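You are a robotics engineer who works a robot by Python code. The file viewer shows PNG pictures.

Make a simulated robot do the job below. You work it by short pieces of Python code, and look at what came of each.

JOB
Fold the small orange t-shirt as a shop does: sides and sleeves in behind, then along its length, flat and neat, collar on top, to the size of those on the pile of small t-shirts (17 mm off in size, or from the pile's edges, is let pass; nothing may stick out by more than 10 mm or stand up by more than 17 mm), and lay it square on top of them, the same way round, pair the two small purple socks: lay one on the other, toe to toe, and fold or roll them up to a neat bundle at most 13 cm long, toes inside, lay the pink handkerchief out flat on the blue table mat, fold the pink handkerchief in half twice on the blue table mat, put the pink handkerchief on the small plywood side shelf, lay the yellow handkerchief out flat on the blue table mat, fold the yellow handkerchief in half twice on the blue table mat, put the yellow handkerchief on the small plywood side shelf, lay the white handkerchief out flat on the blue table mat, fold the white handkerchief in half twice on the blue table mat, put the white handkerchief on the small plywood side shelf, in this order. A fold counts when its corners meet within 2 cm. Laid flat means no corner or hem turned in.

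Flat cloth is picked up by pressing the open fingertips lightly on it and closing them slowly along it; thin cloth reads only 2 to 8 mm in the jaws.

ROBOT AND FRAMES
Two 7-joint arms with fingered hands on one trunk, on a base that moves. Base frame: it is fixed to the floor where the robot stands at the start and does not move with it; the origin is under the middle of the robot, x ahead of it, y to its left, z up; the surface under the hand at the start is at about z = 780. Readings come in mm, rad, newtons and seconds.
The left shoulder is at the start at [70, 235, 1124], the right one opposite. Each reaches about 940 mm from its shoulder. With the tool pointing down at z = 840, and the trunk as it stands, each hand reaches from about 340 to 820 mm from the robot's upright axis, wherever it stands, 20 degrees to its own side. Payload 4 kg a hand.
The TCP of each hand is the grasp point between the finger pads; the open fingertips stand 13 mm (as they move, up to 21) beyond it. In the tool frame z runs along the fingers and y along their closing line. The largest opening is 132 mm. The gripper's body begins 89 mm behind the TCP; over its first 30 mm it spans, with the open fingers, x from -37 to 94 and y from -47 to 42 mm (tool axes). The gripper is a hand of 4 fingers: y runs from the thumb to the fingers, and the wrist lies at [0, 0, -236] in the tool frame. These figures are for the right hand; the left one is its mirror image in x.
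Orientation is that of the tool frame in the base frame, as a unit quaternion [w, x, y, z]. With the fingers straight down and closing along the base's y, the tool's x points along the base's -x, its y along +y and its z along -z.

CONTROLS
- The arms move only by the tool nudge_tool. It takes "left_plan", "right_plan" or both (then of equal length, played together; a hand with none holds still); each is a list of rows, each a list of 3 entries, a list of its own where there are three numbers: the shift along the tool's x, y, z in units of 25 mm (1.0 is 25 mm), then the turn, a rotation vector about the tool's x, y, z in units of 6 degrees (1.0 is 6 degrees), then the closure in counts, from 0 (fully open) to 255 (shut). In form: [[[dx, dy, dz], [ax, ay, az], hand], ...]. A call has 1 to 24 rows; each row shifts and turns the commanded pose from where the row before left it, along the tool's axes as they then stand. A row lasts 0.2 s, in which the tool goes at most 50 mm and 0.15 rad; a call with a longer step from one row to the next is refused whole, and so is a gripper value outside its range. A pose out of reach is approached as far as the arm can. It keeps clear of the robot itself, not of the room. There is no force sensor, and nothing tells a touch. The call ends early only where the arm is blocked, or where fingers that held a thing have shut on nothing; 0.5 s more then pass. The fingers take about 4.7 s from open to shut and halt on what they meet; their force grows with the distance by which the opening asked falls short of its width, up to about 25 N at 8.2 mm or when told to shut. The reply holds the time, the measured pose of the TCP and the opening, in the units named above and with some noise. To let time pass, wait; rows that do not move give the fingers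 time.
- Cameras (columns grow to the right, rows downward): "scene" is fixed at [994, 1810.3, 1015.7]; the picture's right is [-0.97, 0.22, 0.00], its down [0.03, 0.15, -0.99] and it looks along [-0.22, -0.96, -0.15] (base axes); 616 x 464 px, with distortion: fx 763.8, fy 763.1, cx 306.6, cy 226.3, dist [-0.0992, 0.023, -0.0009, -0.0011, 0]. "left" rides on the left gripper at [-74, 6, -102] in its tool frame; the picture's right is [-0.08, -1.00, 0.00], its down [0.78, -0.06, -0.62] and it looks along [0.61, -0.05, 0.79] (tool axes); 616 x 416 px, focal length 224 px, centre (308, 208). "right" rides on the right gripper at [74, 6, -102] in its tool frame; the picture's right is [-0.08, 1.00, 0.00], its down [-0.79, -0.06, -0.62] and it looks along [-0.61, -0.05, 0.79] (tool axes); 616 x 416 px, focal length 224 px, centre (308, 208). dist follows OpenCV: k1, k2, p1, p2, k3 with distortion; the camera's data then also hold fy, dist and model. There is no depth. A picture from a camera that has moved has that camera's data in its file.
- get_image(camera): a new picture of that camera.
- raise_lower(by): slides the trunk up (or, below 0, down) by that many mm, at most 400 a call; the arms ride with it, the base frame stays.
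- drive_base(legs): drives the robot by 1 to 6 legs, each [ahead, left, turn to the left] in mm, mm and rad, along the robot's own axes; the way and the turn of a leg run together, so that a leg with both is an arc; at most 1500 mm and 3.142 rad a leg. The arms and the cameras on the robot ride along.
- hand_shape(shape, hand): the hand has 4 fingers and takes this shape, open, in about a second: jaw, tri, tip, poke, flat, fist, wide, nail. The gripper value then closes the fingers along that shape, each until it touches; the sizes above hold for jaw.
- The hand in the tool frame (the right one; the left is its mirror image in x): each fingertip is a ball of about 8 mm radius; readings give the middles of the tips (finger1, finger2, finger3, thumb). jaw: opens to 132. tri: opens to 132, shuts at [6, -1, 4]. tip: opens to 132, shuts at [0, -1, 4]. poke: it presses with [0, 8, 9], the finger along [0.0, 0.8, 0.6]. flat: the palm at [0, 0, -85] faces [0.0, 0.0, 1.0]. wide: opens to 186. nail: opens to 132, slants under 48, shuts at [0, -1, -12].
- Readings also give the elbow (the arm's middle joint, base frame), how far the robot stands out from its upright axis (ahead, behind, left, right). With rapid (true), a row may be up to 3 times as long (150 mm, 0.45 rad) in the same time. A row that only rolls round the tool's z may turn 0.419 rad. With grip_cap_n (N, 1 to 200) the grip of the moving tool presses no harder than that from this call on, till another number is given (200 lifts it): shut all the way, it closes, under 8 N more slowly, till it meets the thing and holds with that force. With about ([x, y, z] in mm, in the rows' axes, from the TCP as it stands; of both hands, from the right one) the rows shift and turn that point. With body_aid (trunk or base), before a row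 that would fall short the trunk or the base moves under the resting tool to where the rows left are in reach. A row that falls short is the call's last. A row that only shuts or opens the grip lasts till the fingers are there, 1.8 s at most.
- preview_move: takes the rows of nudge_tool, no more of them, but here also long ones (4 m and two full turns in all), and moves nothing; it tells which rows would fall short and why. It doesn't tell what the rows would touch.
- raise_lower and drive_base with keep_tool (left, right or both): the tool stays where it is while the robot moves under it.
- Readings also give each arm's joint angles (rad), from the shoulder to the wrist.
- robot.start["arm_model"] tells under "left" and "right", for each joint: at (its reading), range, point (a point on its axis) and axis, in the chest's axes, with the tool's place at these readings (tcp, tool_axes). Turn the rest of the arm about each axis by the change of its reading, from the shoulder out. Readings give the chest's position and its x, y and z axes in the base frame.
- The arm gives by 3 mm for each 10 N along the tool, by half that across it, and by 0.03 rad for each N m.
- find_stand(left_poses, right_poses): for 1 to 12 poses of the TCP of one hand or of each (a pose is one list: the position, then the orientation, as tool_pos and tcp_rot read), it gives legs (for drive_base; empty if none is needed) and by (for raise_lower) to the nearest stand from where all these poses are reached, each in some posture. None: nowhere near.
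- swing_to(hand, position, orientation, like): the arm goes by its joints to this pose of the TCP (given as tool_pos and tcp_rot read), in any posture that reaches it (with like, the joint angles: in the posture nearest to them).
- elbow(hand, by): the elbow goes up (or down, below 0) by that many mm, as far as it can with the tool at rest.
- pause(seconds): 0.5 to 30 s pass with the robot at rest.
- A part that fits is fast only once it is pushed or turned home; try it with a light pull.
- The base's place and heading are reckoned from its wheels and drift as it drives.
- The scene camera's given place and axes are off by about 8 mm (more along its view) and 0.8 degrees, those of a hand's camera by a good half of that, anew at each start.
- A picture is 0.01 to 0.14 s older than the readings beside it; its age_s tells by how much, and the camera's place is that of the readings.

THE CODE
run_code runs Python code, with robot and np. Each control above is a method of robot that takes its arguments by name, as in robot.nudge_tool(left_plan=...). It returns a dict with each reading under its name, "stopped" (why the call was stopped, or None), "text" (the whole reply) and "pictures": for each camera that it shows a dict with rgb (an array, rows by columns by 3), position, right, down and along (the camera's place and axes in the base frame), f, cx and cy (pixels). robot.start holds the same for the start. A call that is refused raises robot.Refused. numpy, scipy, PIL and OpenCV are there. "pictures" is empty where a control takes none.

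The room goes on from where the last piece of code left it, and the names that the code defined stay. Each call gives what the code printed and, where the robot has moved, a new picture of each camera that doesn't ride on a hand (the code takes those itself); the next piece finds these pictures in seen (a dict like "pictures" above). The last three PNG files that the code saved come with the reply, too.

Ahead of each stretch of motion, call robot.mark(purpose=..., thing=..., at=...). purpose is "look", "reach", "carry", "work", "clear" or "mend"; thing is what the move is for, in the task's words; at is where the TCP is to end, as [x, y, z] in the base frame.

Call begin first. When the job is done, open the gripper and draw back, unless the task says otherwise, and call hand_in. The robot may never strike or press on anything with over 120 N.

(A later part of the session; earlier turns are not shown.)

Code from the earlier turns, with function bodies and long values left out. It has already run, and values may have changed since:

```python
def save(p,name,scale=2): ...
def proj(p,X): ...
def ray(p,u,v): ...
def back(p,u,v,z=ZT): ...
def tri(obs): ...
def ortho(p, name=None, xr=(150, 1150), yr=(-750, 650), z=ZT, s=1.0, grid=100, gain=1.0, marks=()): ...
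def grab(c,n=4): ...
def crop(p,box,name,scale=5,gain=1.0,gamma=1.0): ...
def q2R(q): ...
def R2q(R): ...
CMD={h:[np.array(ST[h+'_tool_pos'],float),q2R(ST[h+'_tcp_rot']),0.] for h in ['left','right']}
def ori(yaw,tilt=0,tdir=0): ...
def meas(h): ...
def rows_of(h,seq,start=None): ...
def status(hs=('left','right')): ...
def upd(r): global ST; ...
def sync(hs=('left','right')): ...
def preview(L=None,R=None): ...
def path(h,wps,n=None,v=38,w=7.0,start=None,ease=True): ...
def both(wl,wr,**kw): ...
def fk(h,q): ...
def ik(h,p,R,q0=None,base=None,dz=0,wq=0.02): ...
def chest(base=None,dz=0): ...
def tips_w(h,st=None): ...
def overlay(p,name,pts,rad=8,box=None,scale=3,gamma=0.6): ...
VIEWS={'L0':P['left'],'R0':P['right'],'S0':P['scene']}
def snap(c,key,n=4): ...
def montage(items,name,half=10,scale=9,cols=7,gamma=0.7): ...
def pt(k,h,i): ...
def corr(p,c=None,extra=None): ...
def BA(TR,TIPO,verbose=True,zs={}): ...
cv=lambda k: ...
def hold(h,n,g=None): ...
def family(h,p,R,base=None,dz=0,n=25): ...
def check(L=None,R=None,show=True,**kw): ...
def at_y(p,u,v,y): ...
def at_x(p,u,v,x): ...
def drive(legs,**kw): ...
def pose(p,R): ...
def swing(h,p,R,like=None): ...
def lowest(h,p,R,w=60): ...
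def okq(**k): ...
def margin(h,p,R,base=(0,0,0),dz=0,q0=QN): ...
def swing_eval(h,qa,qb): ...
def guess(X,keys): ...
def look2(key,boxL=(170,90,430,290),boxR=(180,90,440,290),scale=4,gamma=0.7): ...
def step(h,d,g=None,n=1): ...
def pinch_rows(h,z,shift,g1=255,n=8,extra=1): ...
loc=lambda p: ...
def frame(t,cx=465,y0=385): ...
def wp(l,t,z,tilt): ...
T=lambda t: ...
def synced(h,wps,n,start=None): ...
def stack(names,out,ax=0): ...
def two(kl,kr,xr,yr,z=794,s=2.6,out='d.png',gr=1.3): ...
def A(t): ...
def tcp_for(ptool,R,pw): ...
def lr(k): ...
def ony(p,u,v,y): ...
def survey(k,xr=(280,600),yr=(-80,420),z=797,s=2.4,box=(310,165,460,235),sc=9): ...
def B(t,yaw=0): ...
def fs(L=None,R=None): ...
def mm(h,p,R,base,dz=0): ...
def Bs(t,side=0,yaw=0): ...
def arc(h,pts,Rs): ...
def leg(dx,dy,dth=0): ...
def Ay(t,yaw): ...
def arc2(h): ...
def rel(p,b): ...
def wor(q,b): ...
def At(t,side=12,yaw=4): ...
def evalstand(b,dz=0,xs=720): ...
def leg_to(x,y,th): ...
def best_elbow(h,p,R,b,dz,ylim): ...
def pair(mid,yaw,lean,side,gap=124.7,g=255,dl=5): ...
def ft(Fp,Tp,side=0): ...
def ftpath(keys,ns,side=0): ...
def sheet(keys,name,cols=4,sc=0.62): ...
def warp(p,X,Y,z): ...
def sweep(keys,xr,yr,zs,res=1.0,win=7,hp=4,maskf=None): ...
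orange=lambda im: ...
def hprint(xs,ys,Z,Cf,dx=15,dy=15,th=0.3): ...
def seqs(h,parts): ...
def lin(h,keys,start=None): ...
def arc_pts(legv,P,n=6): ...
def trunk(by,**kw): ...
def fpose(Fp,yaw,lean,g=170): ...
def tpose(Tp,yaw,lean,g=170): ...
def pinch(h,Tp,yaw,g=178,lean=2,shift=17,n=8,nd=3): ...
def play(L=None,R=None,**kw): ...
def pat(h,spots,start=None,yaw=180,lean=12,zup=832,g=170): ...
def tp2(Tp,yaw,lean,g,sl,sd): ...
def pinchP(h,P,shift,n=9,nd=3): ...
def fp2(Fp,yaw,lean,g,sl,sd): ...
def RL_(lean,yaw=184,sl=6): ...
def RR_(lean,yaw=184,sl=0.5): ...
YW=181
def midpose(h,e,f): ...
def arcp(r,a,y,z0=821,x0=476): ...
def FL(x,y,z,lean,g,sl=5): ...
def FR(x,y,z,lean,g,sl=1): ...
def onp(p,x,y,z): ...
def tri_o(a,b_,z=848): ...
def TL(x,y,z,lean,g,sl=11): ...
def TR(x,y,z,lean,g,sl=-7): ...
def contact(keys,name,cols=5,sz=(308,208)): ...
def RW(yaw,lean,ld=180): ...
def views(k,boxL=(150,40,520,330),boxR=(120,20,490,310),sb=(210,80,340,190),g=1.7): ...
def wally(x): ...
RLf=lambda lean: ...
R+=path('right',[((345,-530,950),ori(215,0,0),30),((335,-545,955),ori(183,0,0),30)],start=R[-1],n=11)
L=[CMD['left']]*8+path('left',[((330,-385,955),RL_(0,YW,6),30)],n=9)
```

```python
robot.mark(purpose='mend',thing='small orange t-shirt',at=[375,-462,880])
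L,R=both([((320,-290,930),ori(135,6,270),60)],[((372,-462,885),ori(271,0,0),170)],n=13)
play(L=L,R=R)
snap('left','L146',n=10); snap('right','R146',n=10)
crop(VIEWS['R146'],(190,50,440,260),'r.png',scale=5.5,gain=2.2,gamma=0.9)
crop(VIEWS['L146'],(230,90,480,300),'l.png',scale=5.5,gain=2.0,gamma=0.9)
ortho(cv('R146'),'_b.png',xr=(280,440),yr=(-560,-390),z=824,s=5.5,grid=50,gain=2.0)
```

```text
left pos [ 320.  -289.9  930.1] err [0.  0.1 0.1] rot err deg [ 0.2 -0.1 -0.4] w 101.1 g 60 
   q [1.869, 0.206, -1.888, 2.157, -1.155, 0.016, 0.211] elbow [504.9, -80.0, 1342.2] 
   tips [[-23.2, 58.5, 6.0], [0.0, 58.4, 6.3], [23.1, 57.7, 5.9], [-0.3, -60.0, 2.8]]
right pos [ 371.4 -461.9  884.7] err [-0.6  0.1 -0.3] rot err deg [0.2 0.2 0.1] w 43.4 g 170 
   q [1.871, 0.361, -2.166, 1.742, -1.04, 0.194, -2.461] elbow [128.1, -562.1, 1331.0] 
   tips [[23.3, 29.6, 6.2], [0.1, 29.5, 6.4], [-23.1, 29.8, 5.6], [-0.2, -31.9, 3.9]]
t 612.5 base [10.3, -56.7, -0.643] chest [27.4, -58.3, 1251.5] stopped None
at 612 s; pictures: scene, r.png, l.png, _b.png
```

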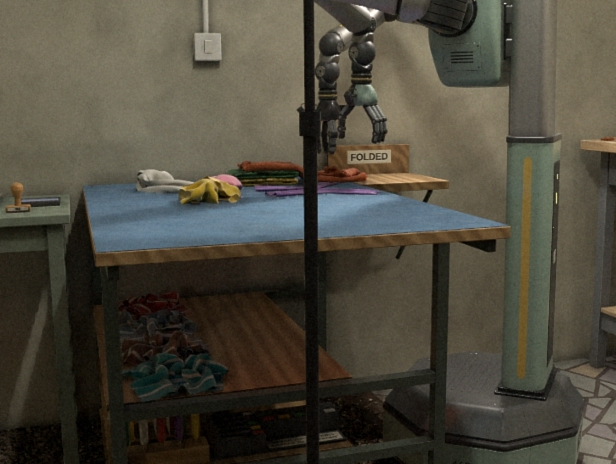

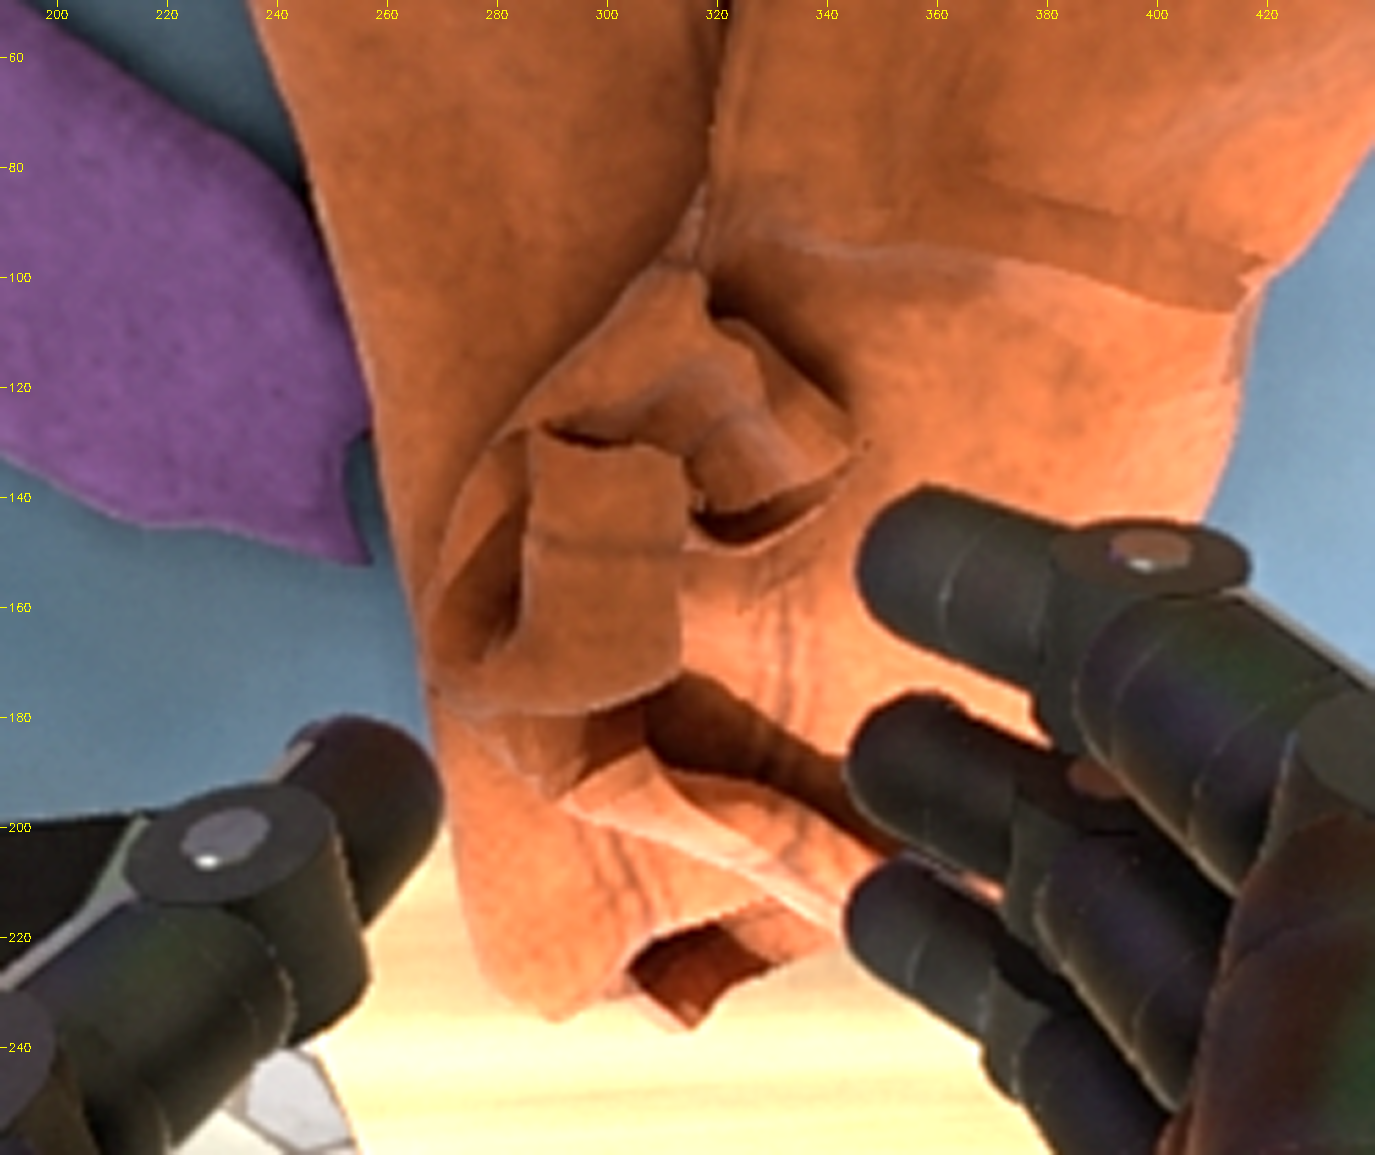

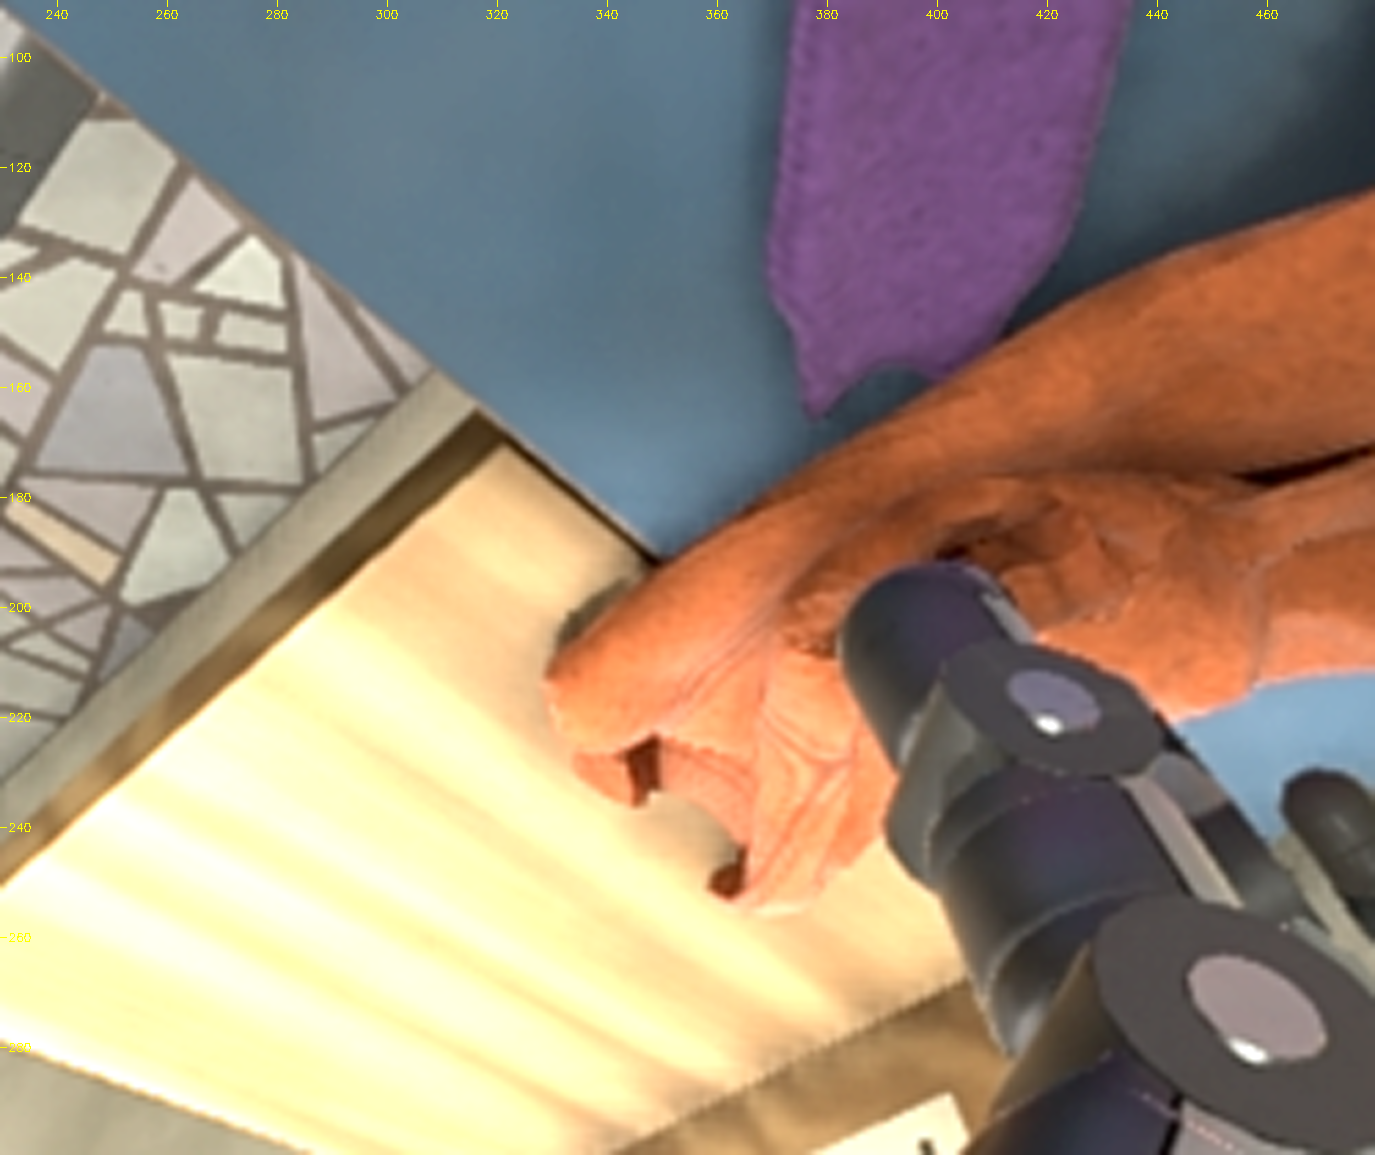

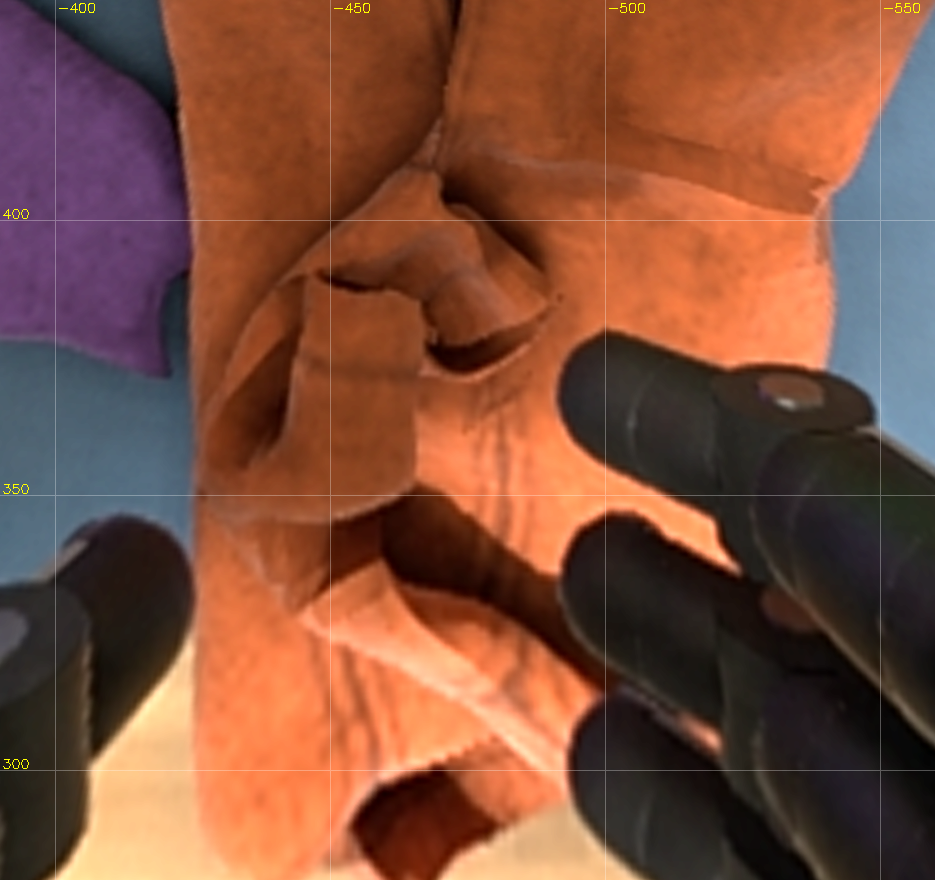

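```python
robot.mark(purpose='mend',thing='small orange t-shirt',at=[378,-590,925])
P=fpose((372,-480,822),271,0,190)
R=path('right',[P],n=4); R+=lin('right',[(P[0],P[1],255,7),(P[0],P[1],255,1)],start=R[-1])
play(R=R)
R=path('right',[((374,-480,875),ori(271,0,0),255),((378,-540,920),ori(271,6,270),255),((380,-595,920),ori(271,16,270),255)],n=9)
L=path('left',[((400,-370,960),ori(135,6,270),20)],n=9)
play(R=R,L=L)
snap('left','L147',n=4); snap('scene','S147',n=4); snap('right','R147',n=3)
crop(VIEWS['L147'],(180,20,560,300),'l.png',scale=4,gain=1.7,gamma=0.85)
crop(VIEWS['R147'],(40,0,420,280),'r.png',scale=3.8,gain=1.7,gamma=0.85)
crop(VIEWS['S147'],(280,120,390,195),'s.png',scale=10,gamma=0.6)
```

```text
right pos [ 371.3 -454.5  826.9] err [-0.3  0.4 -0.1] rot err deg [0.1 0.2 0. ] w 2.4 g 255.0 
   q [1.77, 0.314, -2.224, 1.686, -0.958, 0.122, -2.459] elbow [146.0, -555.9, 1297.0] 
   tips [[23.1, -1.9, 0.3], [0.4, 15.8, 6.0], [-23.0, -1.0, -0.2], [0.5, 0.2, -2.4]]
t 615.8 base [10.3, -56.7, -0.643] chest [27.7, -58.1, 1250.5] stopped None
left pos [ 399.7 -370.6  959.6] err [-0.3 -0.6 -0.4] rot err deg [ 0.2 -0.1 -0.4] w 121.1 g 20 
   q [1.908, 0.175, -1.911, 1.778, -1.155, 0.195, -0.103] elbow [497.2, -87.0, 1354.1] 
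   tips [[-22.4, 69.3, 5.9], [0.3, 68.9, 4.9], [23.1, 68.9, 6.9], [0.2, -69.9, 3.5]]
right pos [ 379.8 -593.7  919.9] err [-0.2  1.3 -0.1] rot err deg [-0.2 -0.1  0.2] w 0.0 g 255 
   q [1.976, 0.339, -2.316, 1.611, -1.103, 0.113, -2.604] elbow [125.0, -553.1, 1361.9] 
   tips [[22.9, -5.6, 0.1], [0.7, 16.1, 7.7], [-22.1, -5.8, -1.4], [0.0, 3.4, -2.3]]
t 619.2 base [10.3, -56.7, -0.643] chest [28.0, -58.2, 1251.4] stopped None
at 619 s; pictures: scene, l.png, r.png, s.png
```

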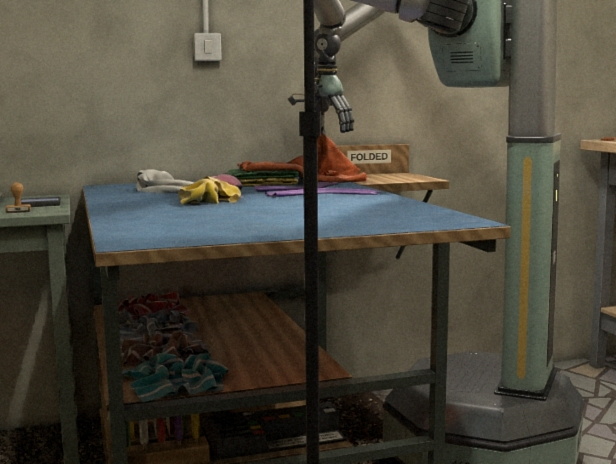

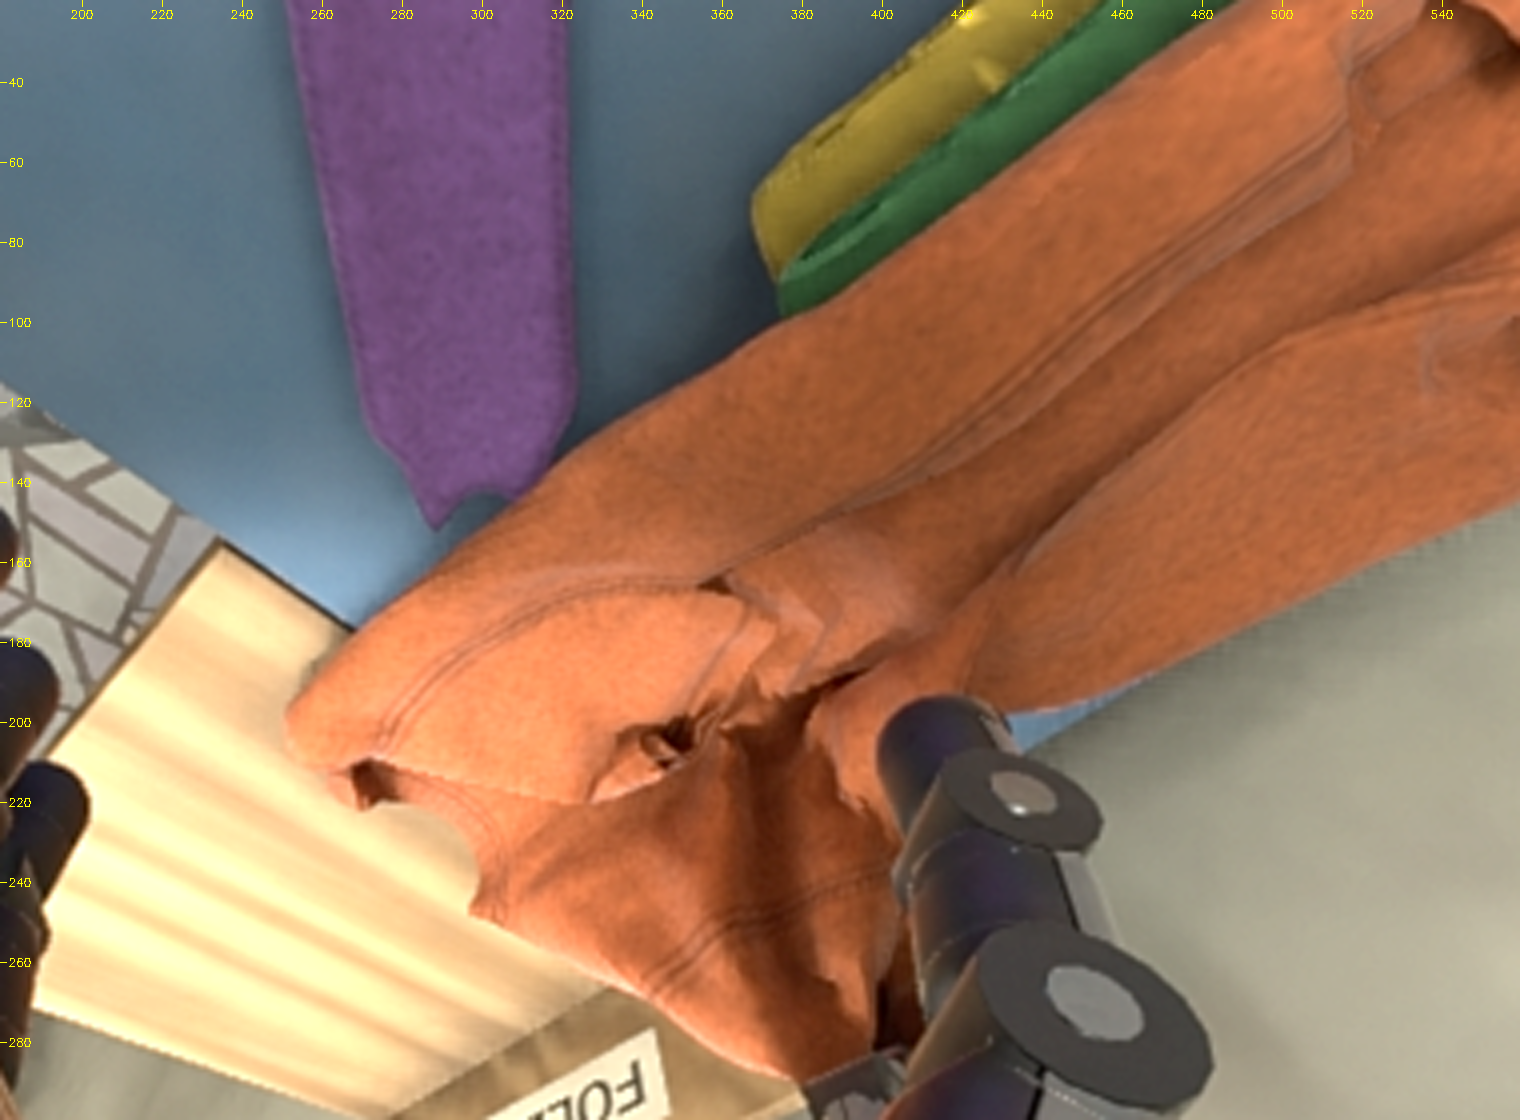

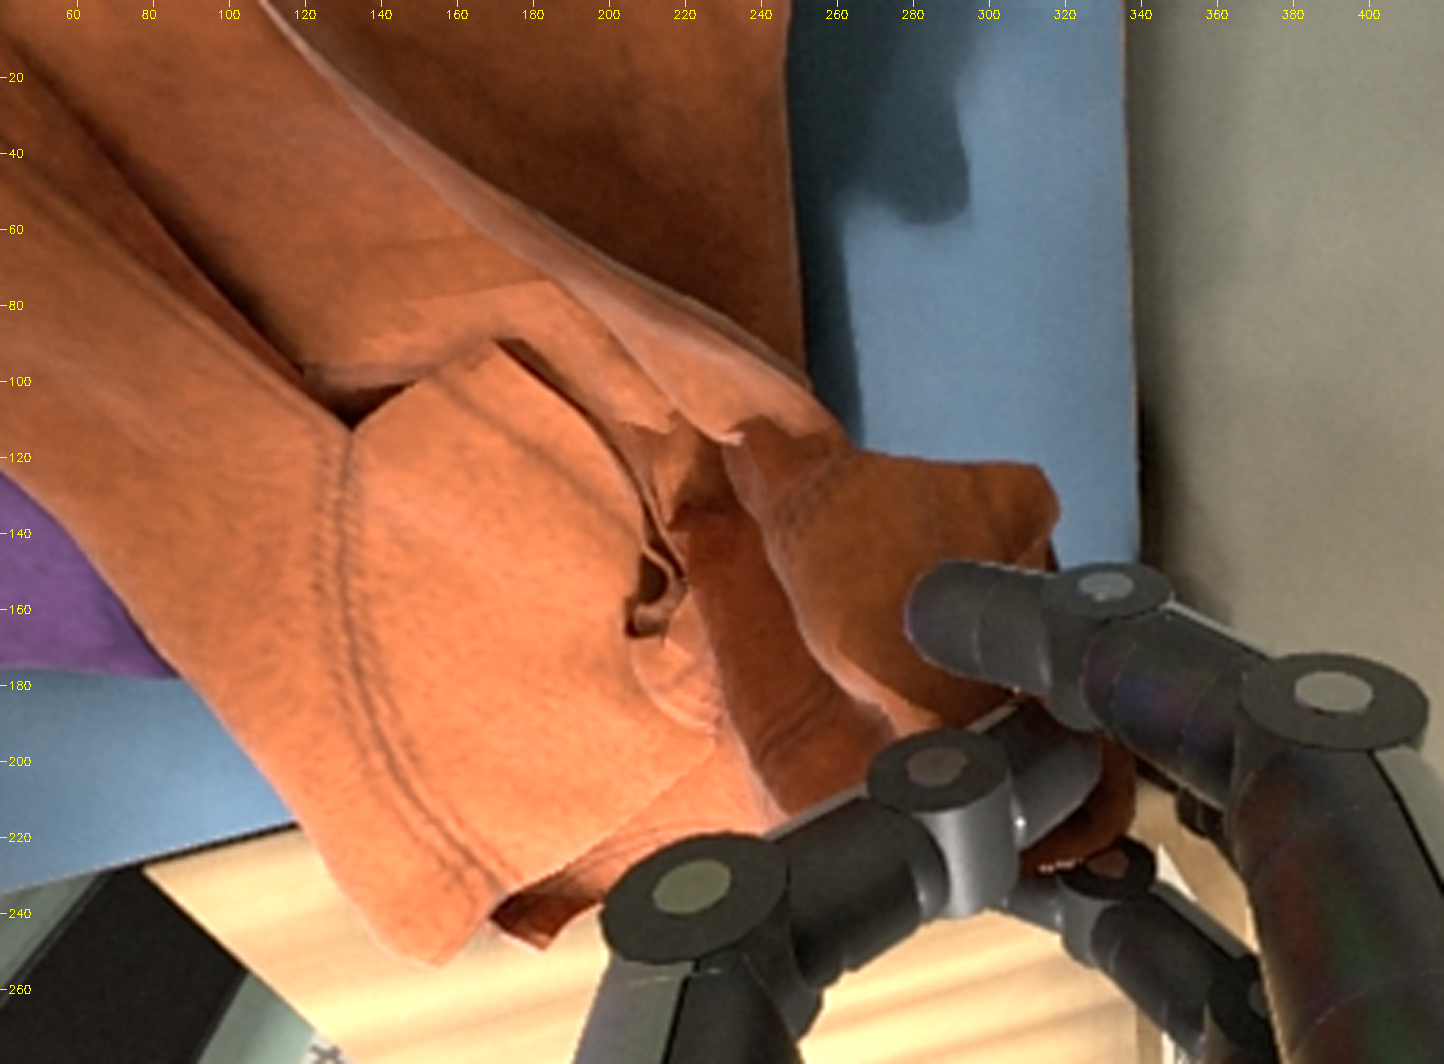

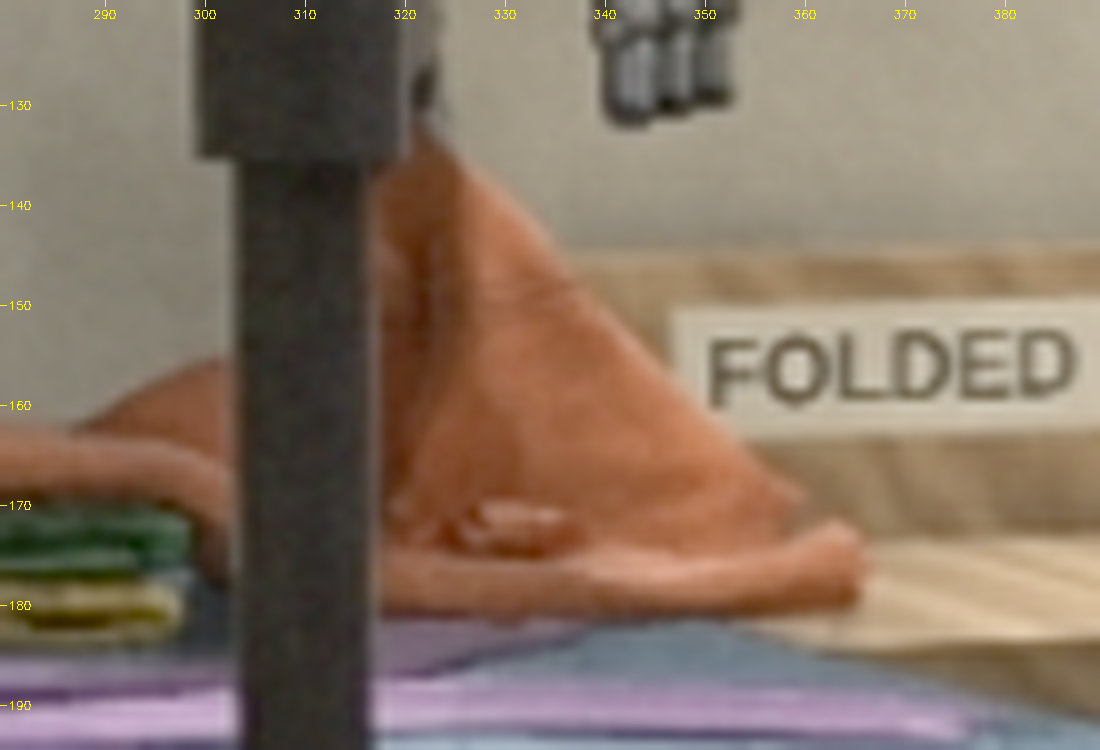

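```python
import inspect
status()
print(CMD)
```

```text
left pos [ 399.7 -370.6  959.6] err [-0.3 -0.6 -0.4] rot err deg [ 0.2 -0.1 -0.4] w 121.1 g 20 
   q [1.908, 0.175, -1.911, 1.778, -1.155, 0.195, -0.103] elbow [497.2, -87.0, 1354.1] 
   tips [[-22.4, 69.3, 5.9], [0.3, 68.9, 4.9], [23.1, 68.9, 6.9], [0.2, -69.9, 3.5]]
right pos [ 379.8 -593.7  919.9] err [-0.2  1.3 -0.1] rot err deg [-0.2 -0.1  0.2] w 0.0 g 255 
   q [1.976, 0.339, -2.316, 1.611, -1.103, 0.113, -2.604] elbow [125.0, -553.1, 1361.9] 
   tips [[22.9, -5.6, 0.1], [0.7, 16.1, 7.7], [-22.1, -5.8, -1.4], [0.0, 3.4, -2.3]]
t 619.2 base [10.3, -56.7, -0.643] chest [28.0, -58.2, 1251.4] stopped None
{'left': [array([ 400., -370.,  960.]), Rotation.from_matrix(array([[-0.7, -0.7, -0. ],
                            [-0.7,  0.7, -0.1],
                            [ 0.1, -0.1, -1. ]])), 20], 'right': [array([ 380., -595.,  920.]), Rotation.from_matrix(array([[ 1. ,  0. , -0. ],
                            [ 0. , -1. , -0.3],
                            [-0. ,  0.3, -1. ]])), 255]}
at 619 s; pictures: none, as the robot has not moved
```

```python
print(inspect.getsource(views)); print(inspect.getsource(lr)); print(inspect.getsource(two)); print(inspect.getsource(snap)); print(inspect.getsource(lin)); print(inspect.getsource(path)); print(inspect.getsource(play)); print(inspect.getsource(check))
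views(148)
```

```text
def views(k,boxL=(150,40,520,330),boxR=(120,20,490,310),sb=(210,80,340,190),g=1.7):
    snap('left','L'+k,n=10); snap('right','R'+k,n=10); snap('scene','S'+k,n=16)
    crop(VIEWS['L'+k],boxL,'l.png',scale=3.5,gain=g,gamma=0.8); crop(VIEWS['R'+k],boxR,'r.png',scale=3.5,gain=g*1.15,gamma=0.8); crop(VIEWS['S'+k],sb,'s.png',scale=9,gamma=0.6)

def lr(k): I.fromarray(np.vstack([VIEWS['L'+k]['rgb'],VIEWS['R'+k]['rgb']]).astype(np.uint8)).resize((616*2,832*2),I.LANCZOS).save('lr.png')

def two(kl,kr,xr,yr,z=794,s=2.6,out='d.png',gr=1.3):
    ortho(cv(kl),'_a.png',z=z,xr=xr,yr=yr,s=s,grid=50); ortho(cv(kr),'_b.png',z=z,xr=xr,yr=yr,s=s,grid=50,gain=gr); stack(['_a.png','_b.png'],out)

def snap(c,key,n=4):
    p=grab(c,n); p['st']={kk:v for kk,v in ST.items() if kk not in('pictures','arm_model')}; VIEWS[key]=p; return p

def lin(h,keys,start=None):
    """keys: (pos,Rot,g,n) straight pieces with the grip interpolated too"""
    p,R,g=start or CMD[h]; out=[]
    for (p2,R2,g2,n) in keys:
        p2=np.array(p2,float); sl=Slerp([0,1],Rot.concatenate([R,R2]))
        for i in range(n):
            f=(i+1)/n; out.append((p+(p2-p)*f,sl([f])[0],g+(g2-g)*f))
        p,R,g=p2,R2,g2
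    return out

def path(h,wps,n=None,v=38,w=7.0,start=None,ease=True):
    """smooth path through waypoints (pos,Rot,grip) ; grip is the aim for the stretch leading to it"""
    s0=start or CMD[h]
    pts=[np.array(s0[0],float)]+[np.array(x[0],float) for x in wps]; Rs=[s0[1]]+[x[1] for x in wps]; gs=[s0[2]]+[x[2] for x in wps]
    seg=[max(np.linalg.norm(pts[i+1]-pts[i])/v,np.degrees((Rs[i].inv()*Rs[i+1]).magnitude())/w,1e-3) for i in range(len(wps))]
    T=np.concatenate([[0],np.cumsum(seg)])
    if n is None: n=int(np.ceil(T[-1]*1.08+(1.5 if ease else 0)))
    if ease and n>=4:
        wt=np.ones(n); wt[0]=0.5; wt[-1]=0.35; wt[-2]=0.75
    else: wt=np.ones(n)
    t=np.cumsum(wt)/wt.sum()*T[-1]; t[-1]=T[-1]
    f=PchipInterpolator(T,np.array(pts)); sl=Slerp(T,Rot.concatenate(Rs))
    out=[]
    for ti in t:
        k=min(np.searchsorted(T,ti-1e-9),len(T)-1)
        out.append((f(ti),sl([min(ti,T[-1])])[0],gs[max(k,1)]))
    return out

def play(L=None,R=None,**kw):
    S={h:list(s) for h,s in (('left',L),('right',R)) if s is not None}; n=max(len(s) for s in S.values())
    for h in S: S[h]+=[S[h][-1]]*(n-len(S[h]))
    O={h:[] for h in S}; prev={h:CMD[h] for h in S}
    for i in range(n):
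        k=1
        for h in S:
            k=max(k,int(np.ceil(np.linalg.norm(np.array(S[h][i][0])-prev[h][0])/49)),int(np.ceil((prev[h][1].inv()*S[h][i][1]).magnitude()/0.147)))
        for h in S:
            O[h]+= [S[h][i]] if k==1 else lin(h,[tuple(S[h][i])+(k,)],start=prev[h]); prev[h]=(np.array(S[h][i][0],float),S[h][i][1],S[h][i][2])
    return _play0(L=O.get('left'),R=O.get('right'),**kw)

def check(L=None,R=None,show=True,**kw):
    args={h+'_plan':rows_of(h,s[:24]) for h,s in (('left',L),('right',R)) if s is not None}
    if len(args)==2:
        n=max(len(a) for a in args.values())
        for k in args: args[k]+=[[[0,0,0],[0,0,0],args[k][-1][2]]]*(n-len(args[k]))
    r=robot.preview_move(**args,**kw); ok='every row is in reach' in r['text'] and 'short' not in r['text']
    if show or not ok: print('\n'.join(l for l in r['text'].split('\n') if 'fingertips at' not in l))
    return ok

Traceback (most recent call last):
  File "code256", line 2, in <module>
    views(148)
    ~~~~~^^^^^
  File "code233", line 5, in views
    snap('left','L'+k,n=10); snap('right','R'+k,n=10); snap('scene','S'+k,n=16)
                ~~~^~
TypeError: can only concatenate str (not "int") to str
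at 619 s; pictures: none, as the robot has not moved
```

```python
views('148'); lr('148')
```

```text
at 619 s; pictures: r.png, s.png, lr.png
```

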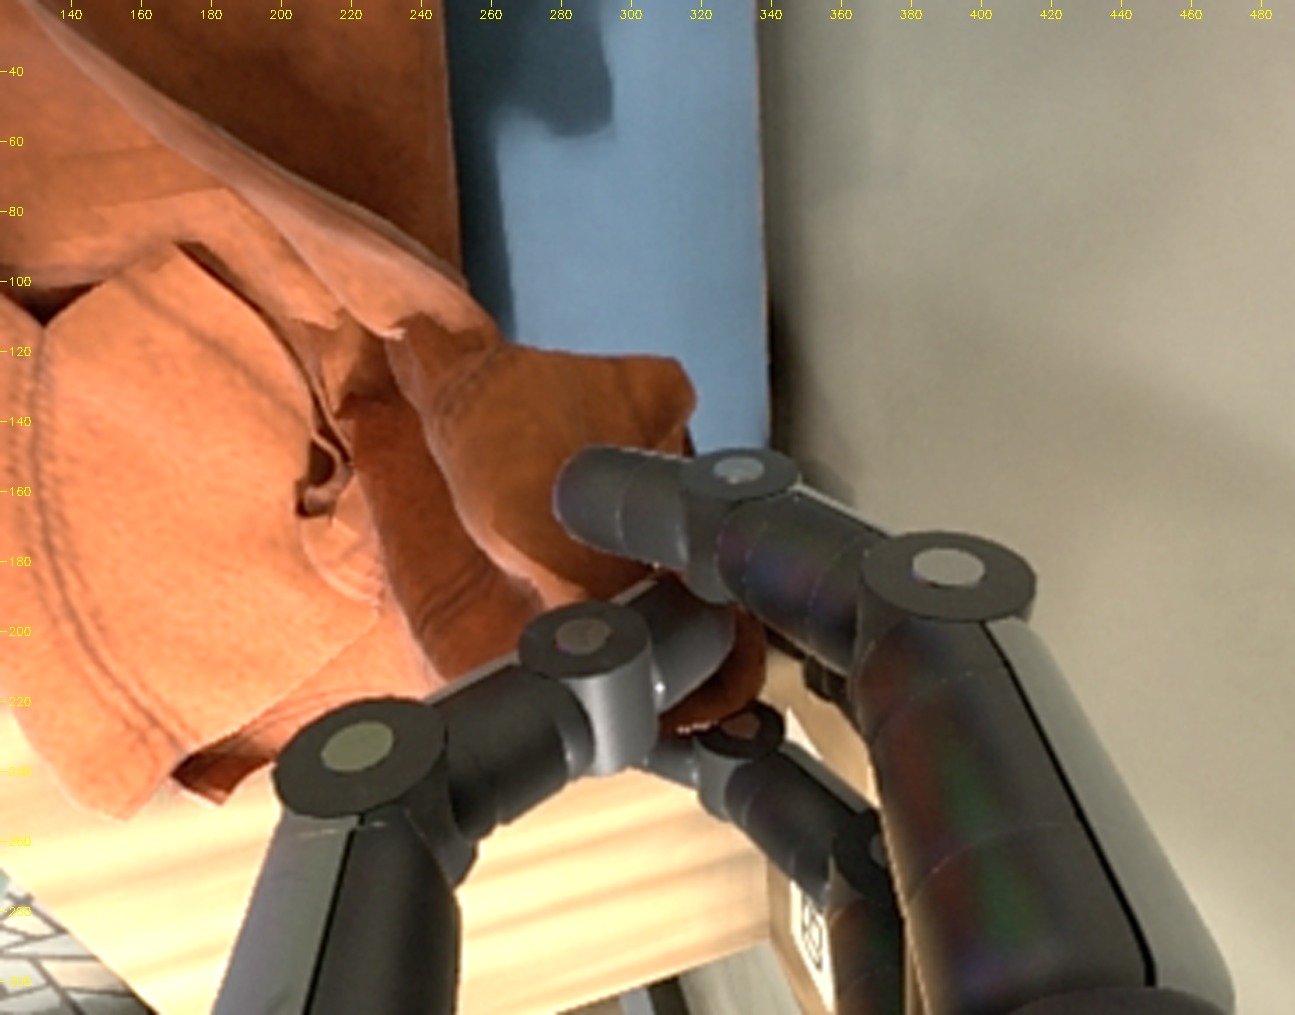

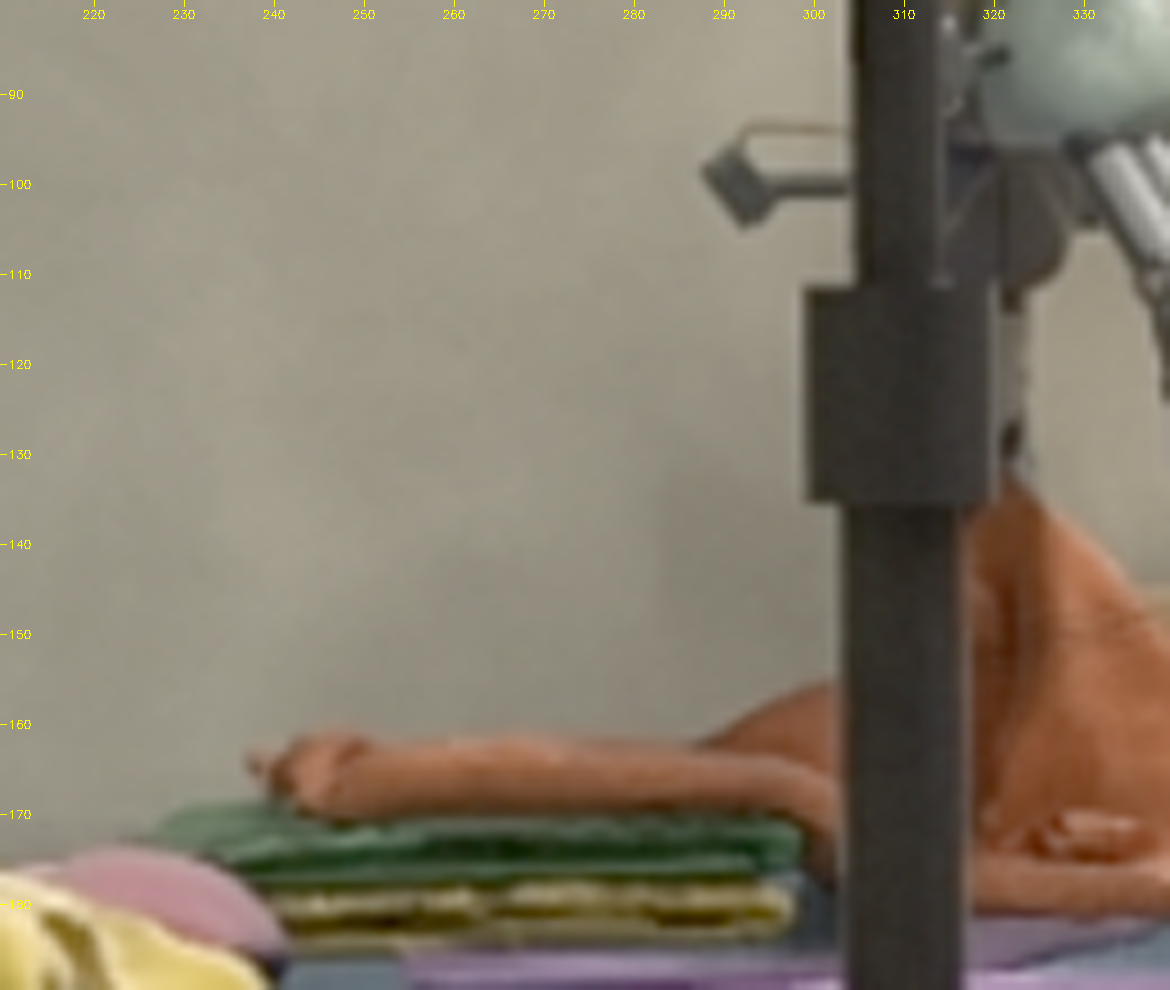

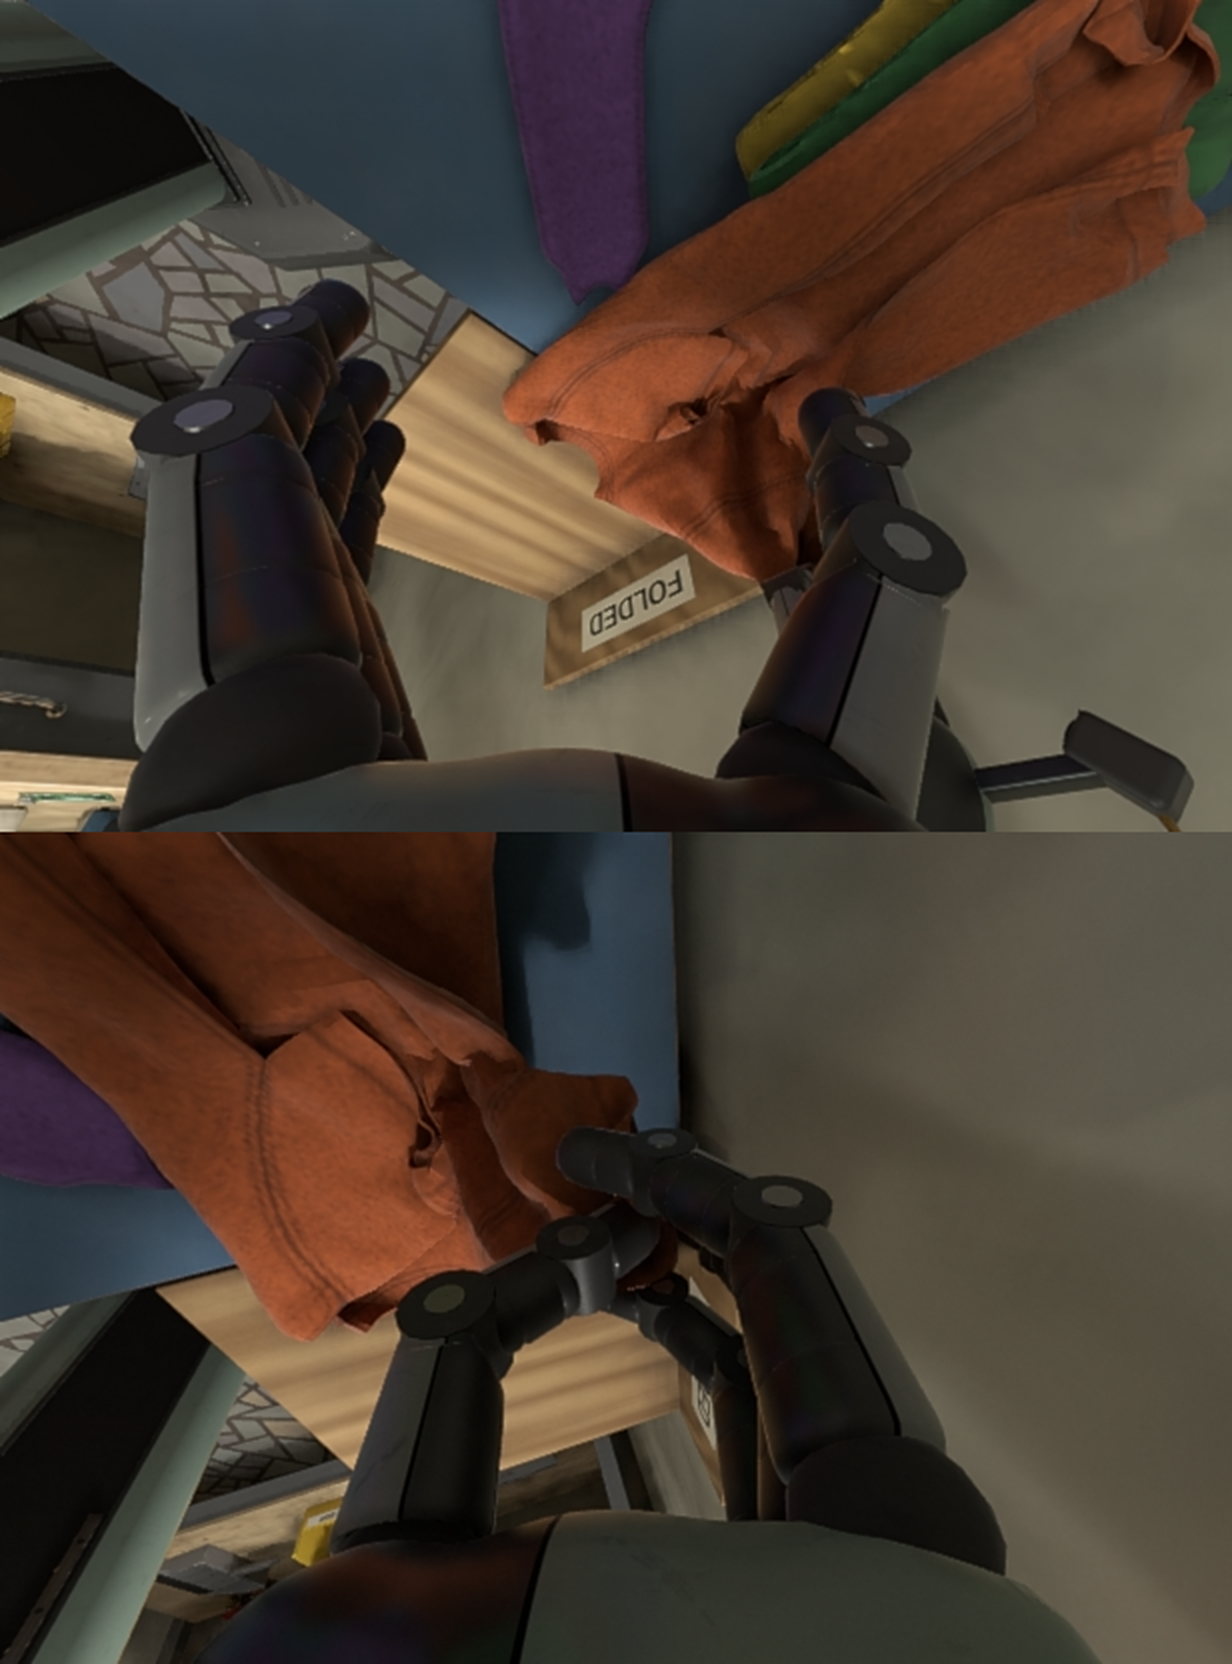

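```python
robot.mark(purpose='work',thing='orange t-shirt',at=[388,-638,856])
Rr=path('right',[((386,-622,886),ori(272,26,270),255),((388,-638,856),ori(272,33,270),255)],n=8)
if check(R=Rr,show=False):
    play(R=Rr)
views('149'); lr('149')
```

```text
right pos [ 388.4 -636.8  855.2] err [ 0.4  1.2 -0.8] rot err deg [ 0.  -0.2  0.2] w 0.0 g 255 
   q [1.768, 0.225, -2.339, 1.47, -1.182, -0.227, -2.566] elbow [168.2, -538.0, 1295.1] 
   tips [[22.9, -5.6, 0.1], [-0.5, 17.0, 9.0], [-22.1, -5.8, -1.4], [0.0, 4.2, -1.7]]
t 621.5 base [10.3, -56.7, -0.643] chest [28.2, -58.1, 1251.7] stopped None
at 622 s; pictures: scene, r.png, s.png, lr.png
```

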